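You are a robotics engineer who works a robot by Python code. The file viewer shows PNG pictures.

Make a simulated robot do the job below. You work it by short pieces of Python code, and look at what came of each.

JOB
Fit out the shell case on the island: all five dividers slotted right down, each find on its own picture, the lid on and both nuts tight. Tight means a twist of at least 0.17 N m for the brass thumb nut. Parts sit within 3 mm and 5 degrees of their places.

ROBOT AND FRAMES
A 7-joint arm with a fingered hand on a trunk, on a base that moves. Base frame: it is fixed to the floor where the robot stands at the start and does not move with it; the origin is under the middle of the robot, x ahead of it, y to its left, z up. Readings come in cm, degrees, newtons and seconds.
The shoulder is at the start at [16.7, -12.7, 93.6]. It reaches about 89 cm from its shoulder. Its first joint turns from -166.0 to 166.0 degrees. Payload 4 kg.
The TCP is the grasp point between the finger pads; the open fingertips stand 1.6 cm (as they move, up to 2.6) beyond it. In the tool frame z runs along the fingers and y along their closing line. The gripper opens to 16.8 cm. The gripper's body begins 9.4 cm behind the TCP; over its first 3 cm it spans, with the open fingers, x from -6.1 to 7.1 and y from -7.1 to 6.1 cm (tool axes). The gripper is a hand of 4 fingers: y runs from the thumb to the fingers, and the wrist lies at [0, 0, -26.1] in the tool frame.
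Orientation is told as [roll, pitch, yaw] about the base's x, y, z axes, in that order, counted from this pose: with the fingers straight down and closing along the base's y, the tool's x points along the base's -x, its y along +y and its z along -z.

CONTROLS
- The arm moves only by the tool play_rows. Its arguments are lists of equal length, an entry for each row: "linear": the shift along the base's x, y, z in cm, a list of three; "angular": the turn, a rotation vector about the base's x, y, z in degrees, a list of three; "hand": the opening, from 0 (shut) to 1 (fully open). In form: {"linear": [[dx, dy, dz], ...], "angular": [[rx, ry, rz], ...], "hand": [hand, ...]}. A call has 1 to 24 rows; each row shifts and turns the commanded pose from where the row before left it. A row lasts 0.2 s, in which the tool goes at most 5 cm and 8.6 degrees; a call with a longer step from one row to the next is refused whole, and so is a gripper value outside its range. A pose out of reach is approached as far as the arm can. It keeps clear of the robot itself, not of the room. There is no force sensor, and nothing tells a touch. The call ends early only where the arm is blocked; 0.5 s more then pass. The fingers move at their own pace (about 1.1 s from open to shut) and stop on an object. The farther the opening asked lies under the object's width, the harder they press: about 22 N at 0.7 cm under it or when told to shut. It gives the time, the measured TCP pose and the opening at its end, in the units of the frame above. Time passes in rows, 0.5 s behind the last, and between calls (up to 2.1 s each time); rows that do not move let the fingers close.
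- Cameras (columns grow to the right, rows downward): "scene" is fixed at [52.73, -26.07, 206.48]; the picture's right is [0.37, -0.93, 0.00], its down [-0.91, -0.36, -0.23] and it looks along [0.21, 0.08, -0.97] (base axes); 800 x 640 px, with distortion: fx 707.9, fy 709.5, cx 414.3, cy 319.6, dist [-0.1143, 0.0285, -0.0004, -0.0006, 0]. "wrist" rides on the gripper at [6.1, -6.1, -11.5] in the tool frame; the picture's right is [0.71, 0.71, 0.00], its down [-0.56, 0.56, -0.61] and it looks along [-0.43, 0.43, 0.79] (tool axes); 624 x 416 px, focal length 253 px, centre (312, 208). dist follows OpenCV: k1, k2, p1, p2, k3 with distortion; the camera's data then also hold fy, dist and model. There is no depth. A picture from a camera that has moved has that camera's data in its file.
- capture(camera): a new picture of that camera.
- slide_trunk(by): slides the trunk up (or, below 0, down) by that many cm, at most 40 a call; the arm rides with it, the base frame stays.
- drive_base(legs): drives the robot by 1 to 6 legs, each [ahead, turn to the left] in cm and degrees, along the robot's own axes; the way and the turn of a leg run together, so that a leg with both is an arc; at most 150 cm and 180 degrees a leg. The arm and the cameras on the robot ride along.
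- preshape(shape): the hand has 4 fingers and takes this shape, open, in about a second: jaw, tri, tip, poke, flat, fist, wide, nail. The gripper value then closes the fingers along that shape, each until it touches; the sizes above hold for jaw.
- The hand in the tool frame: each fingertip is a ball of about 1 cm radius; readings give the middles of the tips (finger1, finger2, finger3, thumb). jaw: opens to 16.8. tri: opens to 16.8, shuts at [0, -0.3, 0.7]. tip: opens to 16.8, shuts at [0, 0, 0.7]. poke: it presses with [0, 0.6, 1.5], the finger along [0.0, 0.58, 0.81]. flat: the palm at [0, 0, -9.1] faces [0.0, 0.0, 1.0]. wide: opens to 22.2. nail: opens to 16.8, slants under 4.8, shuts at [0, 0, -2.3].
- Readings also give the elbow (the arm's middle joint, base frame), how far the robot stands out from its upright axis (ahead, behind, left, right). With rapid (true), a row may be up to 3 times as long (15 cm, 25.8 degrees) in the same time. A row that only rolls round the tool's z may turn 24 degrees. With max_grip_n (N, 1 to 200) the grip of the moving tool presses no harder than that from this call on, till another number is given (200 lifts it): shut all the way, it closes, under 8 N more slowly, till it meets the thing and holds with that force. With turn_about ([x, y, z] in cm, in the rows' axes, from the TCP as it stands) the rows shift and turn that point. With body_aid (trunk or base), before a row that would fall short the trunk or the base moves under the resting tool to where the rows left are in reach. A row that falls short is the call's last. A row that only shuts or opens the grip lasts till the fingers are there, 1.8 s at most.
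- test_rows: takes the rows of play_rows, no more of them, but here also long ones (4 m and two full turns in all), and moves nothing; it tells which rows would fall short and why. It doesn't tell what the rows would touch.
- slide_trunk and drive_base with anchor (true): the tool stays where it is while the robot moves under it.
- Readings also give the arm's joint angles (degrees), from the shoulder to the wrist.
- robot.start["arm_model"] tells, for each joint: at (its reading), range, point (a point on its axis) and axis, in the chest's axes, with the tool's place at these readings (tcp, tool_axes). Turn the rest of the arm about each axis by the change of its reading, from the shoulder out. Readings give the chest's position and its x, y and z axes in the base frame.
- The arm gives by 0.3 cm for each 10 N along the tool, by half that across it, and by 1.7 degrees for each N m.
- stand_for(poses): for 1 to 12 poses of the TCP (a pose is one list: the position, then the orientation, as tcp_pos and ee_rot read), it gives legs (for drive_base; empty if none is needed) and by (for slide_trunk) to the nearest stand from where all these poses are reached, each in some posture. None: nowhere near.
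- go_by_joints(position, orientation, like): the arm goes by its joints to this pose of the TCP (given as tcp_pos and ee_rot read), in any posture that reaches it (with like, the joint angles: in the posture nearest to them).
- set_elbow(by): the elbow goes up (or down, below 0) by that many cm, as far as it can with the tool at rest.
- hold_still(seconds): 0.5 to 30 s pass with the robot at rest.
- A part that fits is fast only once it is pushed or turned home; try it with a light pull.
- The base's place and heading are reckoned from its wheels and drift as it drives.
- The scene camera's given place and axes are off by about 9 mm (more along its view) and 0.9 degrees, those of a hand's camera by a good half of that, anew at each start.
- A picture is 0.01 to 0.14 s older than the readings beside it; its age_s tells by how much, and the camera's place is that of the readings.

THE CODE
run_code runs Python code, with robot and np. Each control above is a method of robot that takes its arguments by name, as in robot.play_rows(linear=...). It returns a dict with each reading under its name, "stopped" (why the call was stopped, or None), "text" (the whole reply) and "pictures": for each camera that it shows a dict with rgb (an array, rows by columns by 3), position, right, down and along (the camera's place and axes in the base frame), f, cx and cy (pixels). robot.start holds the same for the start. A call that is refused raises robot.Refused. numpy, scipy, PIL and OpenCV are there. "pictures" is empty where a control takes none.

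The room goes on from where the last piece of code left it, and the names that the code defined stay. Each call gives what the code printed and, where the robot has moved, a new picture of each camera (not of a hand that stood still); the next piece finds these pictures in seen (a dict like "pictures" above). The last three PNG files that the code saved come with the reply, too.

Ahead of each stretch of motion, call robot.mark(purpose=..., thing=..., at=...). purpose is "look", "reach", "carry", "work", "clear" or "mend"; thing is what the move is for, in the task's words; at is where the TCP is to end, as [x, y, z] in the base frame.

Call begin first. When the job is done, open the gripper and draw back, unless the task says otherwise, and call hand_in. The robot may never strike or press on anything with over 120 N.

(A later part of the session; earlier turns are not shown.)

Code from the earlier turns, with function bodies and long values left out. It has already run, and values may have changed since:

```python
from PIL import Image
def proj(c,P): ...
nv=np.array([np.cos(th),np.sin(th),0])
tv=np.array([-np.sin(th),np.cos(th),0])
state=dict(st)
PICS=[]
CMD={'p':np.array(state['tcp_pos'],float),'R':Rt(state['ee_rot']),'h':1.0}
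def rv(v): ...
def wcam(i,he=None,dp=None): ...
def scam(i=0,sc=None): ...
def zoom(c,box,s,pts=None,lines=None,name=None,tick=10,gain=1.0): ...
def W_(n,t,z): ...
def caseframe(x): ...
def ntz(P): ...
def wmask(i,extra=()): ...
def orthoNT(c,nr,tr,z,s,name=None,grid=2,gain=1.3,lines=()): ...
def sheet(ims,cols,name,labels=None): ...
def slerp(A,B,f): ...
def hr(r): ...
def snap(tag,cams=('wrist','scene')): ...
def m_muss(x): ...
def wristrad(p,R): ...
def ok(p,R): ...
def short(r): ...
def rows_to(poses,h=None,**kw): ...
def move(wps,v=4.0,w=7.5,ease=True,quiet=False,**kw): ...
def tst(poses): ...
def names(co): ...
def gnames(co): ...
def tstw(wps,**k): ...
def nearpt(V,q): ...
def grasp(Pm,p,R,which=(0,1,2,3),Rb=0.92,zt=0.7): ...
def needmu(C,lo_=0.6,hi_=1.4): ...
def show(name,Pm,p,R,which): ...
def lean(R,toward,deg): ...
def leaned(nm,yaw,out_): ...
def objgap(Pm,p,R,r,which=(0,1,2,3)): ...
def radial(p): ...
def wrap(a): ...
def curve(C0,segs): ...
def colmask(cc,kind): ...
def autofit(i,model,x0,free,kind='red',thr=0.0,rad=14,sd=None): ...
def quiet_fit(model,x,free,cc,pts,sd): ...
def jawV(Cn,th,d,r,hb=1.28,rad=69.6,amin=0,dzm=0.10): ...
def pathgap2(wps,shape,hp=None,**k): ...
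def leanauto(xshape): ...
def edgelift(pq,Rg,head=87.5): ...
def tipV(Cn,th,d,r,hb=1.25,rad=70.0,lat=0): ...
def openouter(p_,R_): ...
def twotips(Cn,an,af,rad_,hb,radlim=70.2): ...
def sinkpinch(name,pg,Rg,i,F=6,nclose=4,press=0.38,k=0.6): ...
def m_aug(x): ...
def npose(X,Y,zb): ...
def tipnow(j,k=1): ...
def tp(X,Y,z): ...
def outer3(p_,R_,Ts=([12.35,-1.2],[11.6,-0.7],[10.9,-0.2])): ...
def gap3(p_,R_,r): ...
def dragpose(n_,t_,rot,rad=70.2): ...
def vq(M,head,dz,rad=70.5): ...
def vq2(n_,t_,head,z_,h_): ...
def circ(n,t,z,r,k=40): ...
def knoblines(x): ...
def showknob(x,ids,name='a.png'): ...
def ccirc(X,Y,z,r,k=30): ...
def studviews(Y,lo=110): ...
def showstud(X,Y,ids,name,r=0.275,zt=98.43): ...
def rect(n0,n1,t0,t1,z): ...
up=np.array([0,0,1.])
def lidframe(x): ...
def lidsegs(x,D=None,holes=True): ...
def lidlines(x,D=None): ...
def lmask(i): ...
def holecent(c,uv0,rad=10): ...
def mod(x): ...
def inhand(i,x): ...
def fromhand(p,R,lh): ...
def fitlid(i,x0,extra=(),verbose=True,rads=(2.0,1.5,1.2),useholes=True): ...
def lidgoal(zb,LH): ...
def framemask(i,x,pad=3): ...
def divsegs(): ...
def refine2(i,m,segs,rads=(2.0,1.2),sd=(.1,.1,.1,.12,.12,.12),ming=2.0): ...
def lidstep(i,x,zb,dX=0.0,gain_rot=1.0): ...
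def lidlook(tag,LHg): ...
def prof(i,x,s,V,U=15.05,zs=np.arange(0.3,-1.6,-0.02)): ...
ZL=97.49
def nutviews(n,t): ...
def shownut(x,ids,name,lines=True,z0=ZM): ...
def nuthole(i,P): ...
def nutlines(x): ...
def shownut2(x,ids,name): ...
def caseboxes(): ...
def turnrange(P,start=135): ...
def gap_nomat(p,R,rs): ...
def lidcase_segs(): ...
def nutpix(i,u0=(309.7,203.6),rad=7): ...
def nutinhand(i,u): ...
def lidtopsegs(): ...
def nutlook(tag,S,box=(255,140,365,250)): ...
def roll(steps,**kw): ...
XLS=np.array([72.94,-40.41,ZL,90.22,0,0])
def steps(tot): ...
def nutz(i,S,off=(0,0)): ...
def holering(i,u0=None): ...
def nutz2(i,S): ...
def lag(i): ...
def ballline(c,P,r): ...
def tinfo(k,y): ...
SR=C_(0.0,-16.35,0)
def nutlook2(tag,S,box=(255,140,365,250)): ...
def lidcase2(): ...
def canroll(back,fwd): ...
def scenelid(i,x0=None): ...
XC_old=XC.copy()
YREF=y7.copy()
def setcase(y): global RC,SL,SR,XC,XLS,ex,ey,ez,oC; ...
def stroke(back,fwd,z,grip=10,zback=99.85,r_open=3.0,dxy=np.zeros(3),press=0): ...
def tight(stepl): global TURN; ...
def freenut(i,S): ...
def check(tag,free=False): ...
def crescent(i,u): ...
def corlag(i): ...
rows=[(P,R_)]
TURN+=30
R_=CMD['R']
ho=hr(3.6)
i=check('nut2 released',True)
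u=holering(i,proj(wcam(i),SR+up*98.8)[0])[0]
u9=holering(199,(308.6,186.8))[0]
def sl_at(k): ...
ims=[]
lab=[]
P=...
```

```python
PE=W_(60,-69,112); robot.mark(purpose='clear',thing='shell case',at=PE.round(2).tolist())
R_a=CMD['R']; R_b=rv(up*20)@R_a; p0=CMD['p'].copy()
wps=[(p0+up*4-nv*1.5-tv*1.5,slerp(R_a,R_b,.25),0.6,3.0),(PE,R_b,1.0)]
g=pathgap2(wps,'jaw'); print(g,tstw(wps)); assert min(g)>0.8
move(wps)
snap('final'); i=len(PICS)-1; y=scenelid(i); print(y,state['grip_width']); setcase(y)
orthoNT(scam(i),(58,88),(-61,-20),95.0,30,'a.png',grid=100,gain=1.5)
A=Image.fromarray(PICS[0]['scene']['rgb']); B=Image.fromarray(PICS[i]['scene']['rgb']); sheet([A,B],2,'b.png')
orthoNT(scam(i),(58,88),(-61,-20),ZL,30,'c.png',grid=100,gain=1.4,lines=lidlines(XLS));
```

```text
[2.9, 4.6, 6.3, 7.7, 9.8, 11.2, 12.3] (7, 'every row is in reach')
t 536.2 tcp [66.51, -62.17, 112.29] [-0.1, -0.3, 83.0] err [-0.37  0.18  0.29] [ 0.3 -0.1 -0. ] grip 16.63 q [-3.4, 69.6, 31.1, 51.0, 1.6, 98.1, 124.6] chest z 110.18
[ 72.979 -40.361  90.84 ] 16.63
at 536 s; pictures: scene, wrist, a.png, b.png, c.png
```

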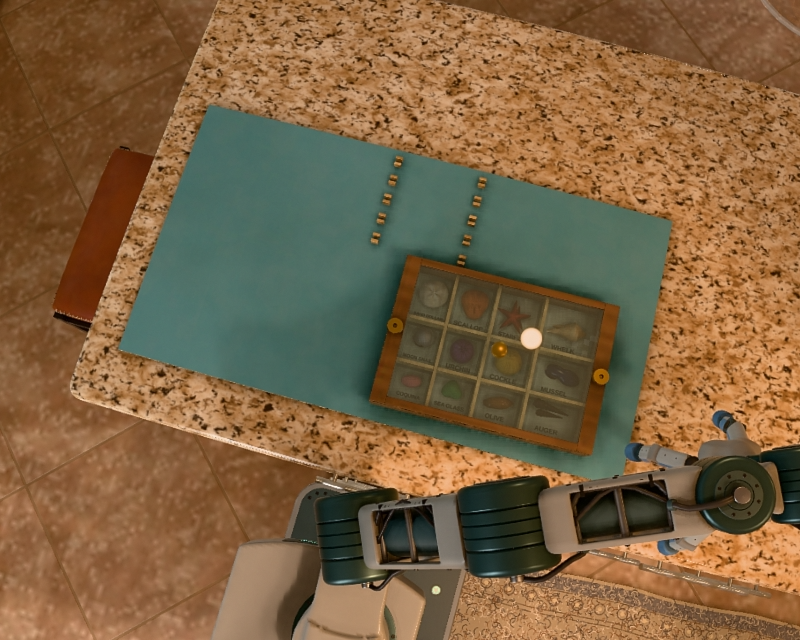

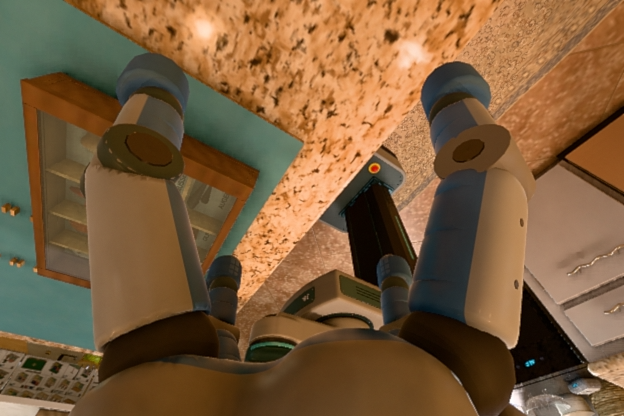

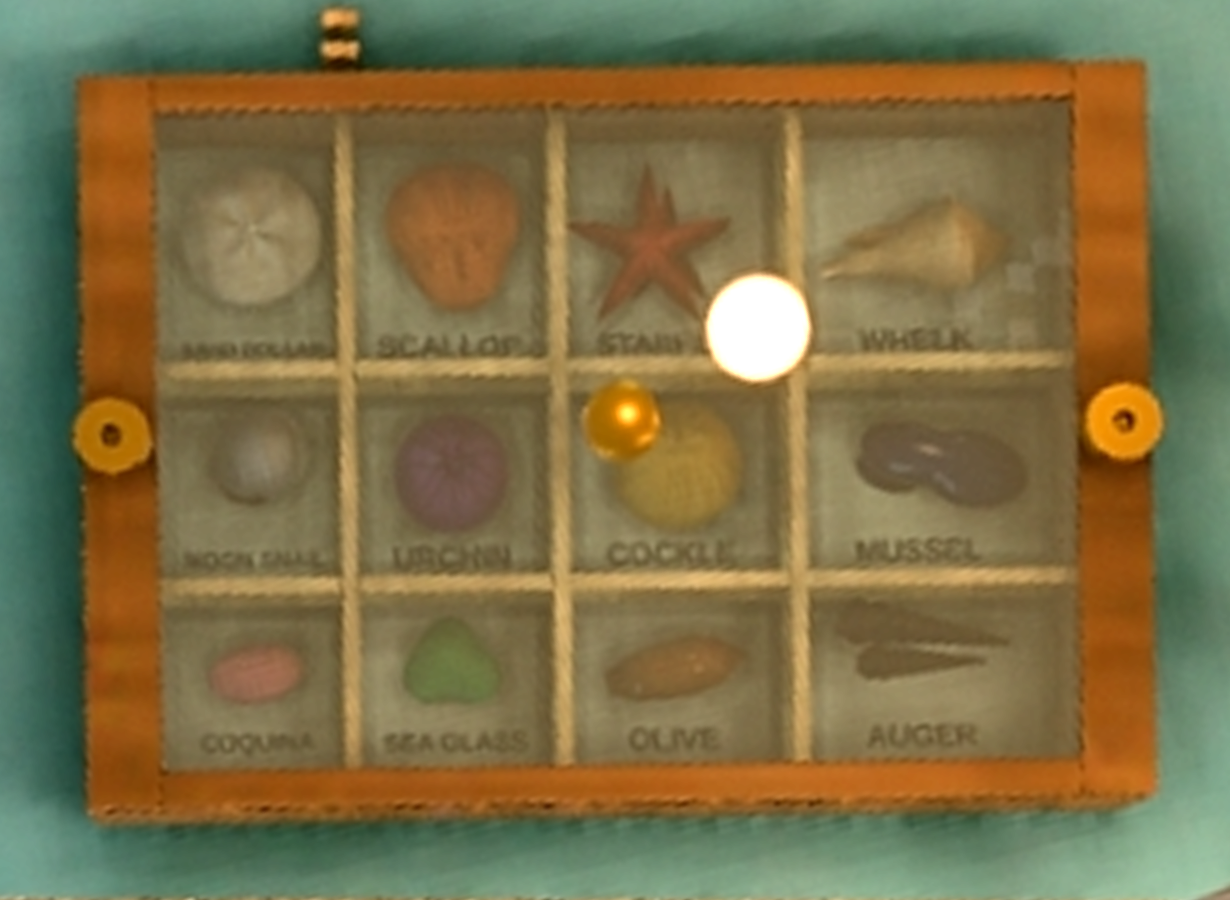

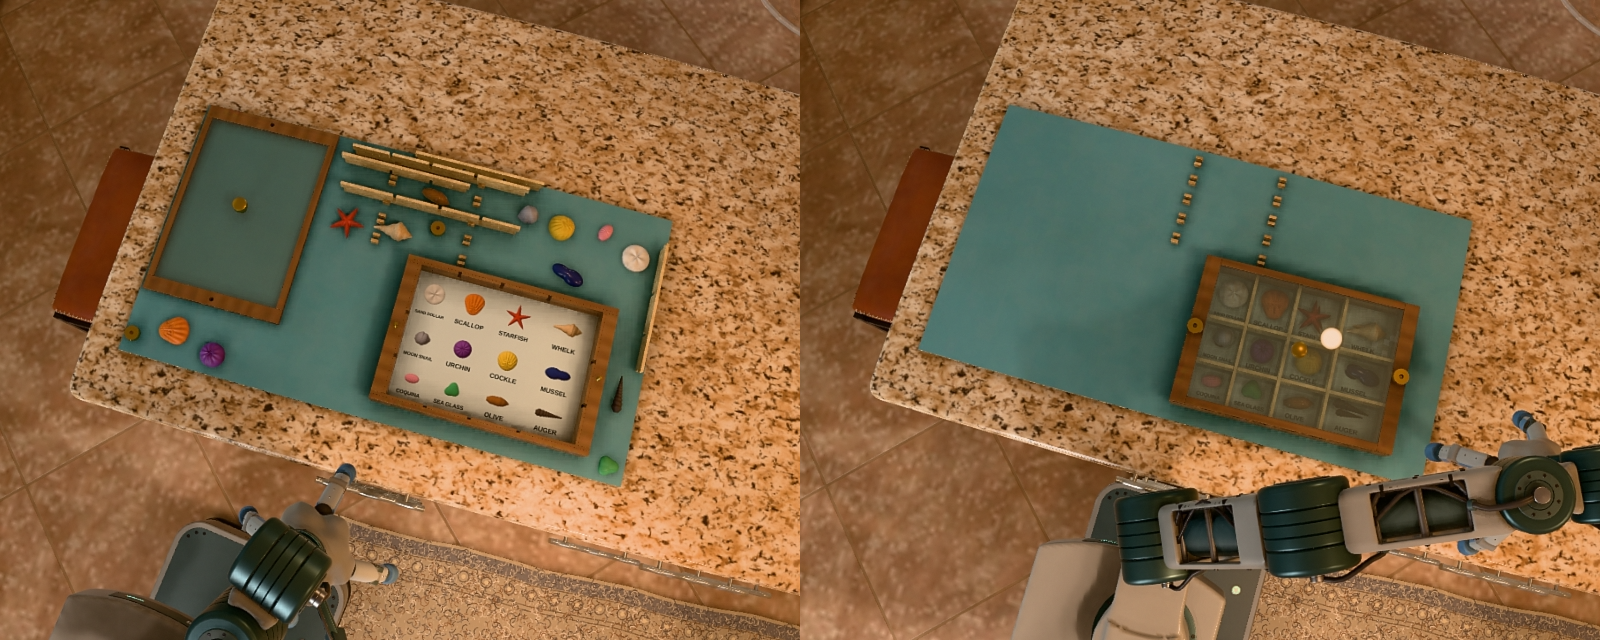

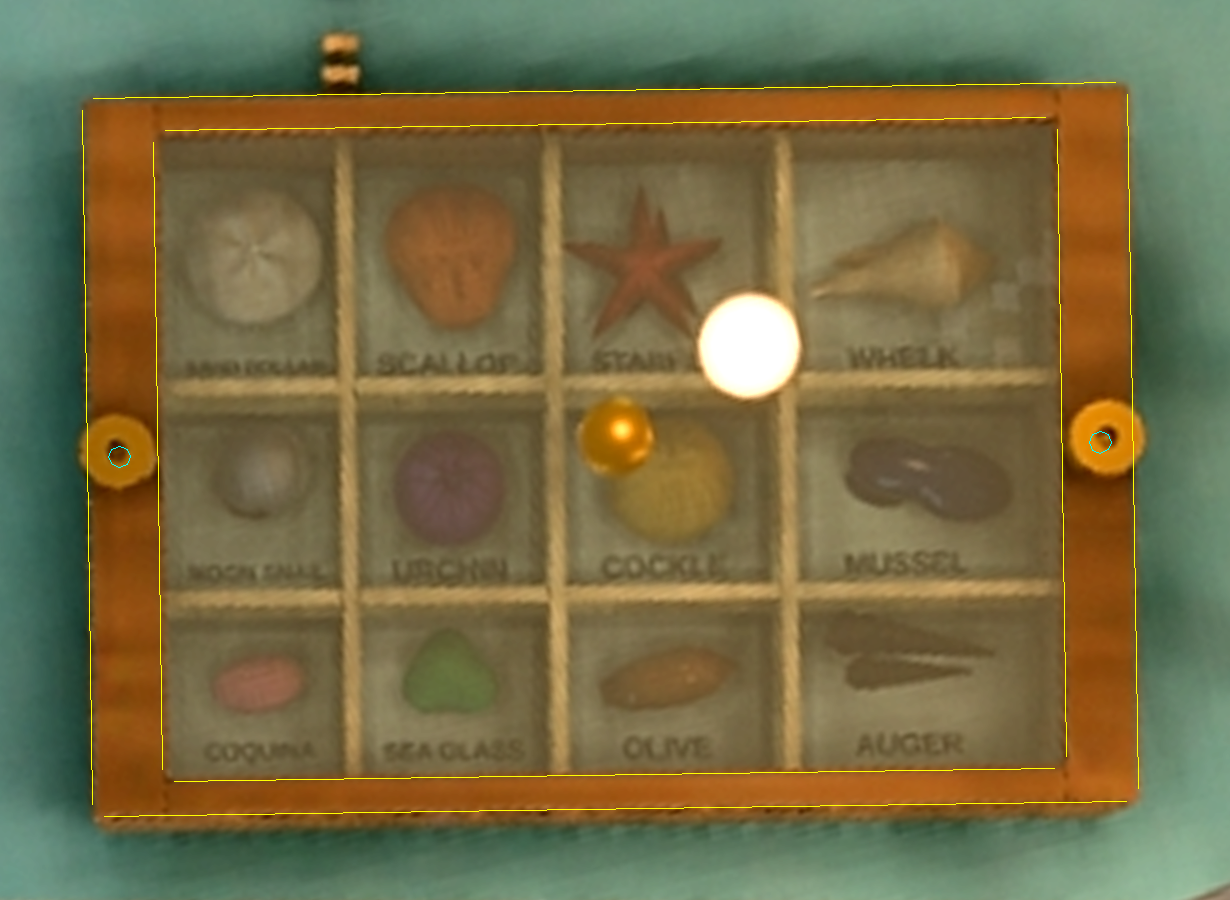

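Request:
hand_in()

```text
Handed in.
```

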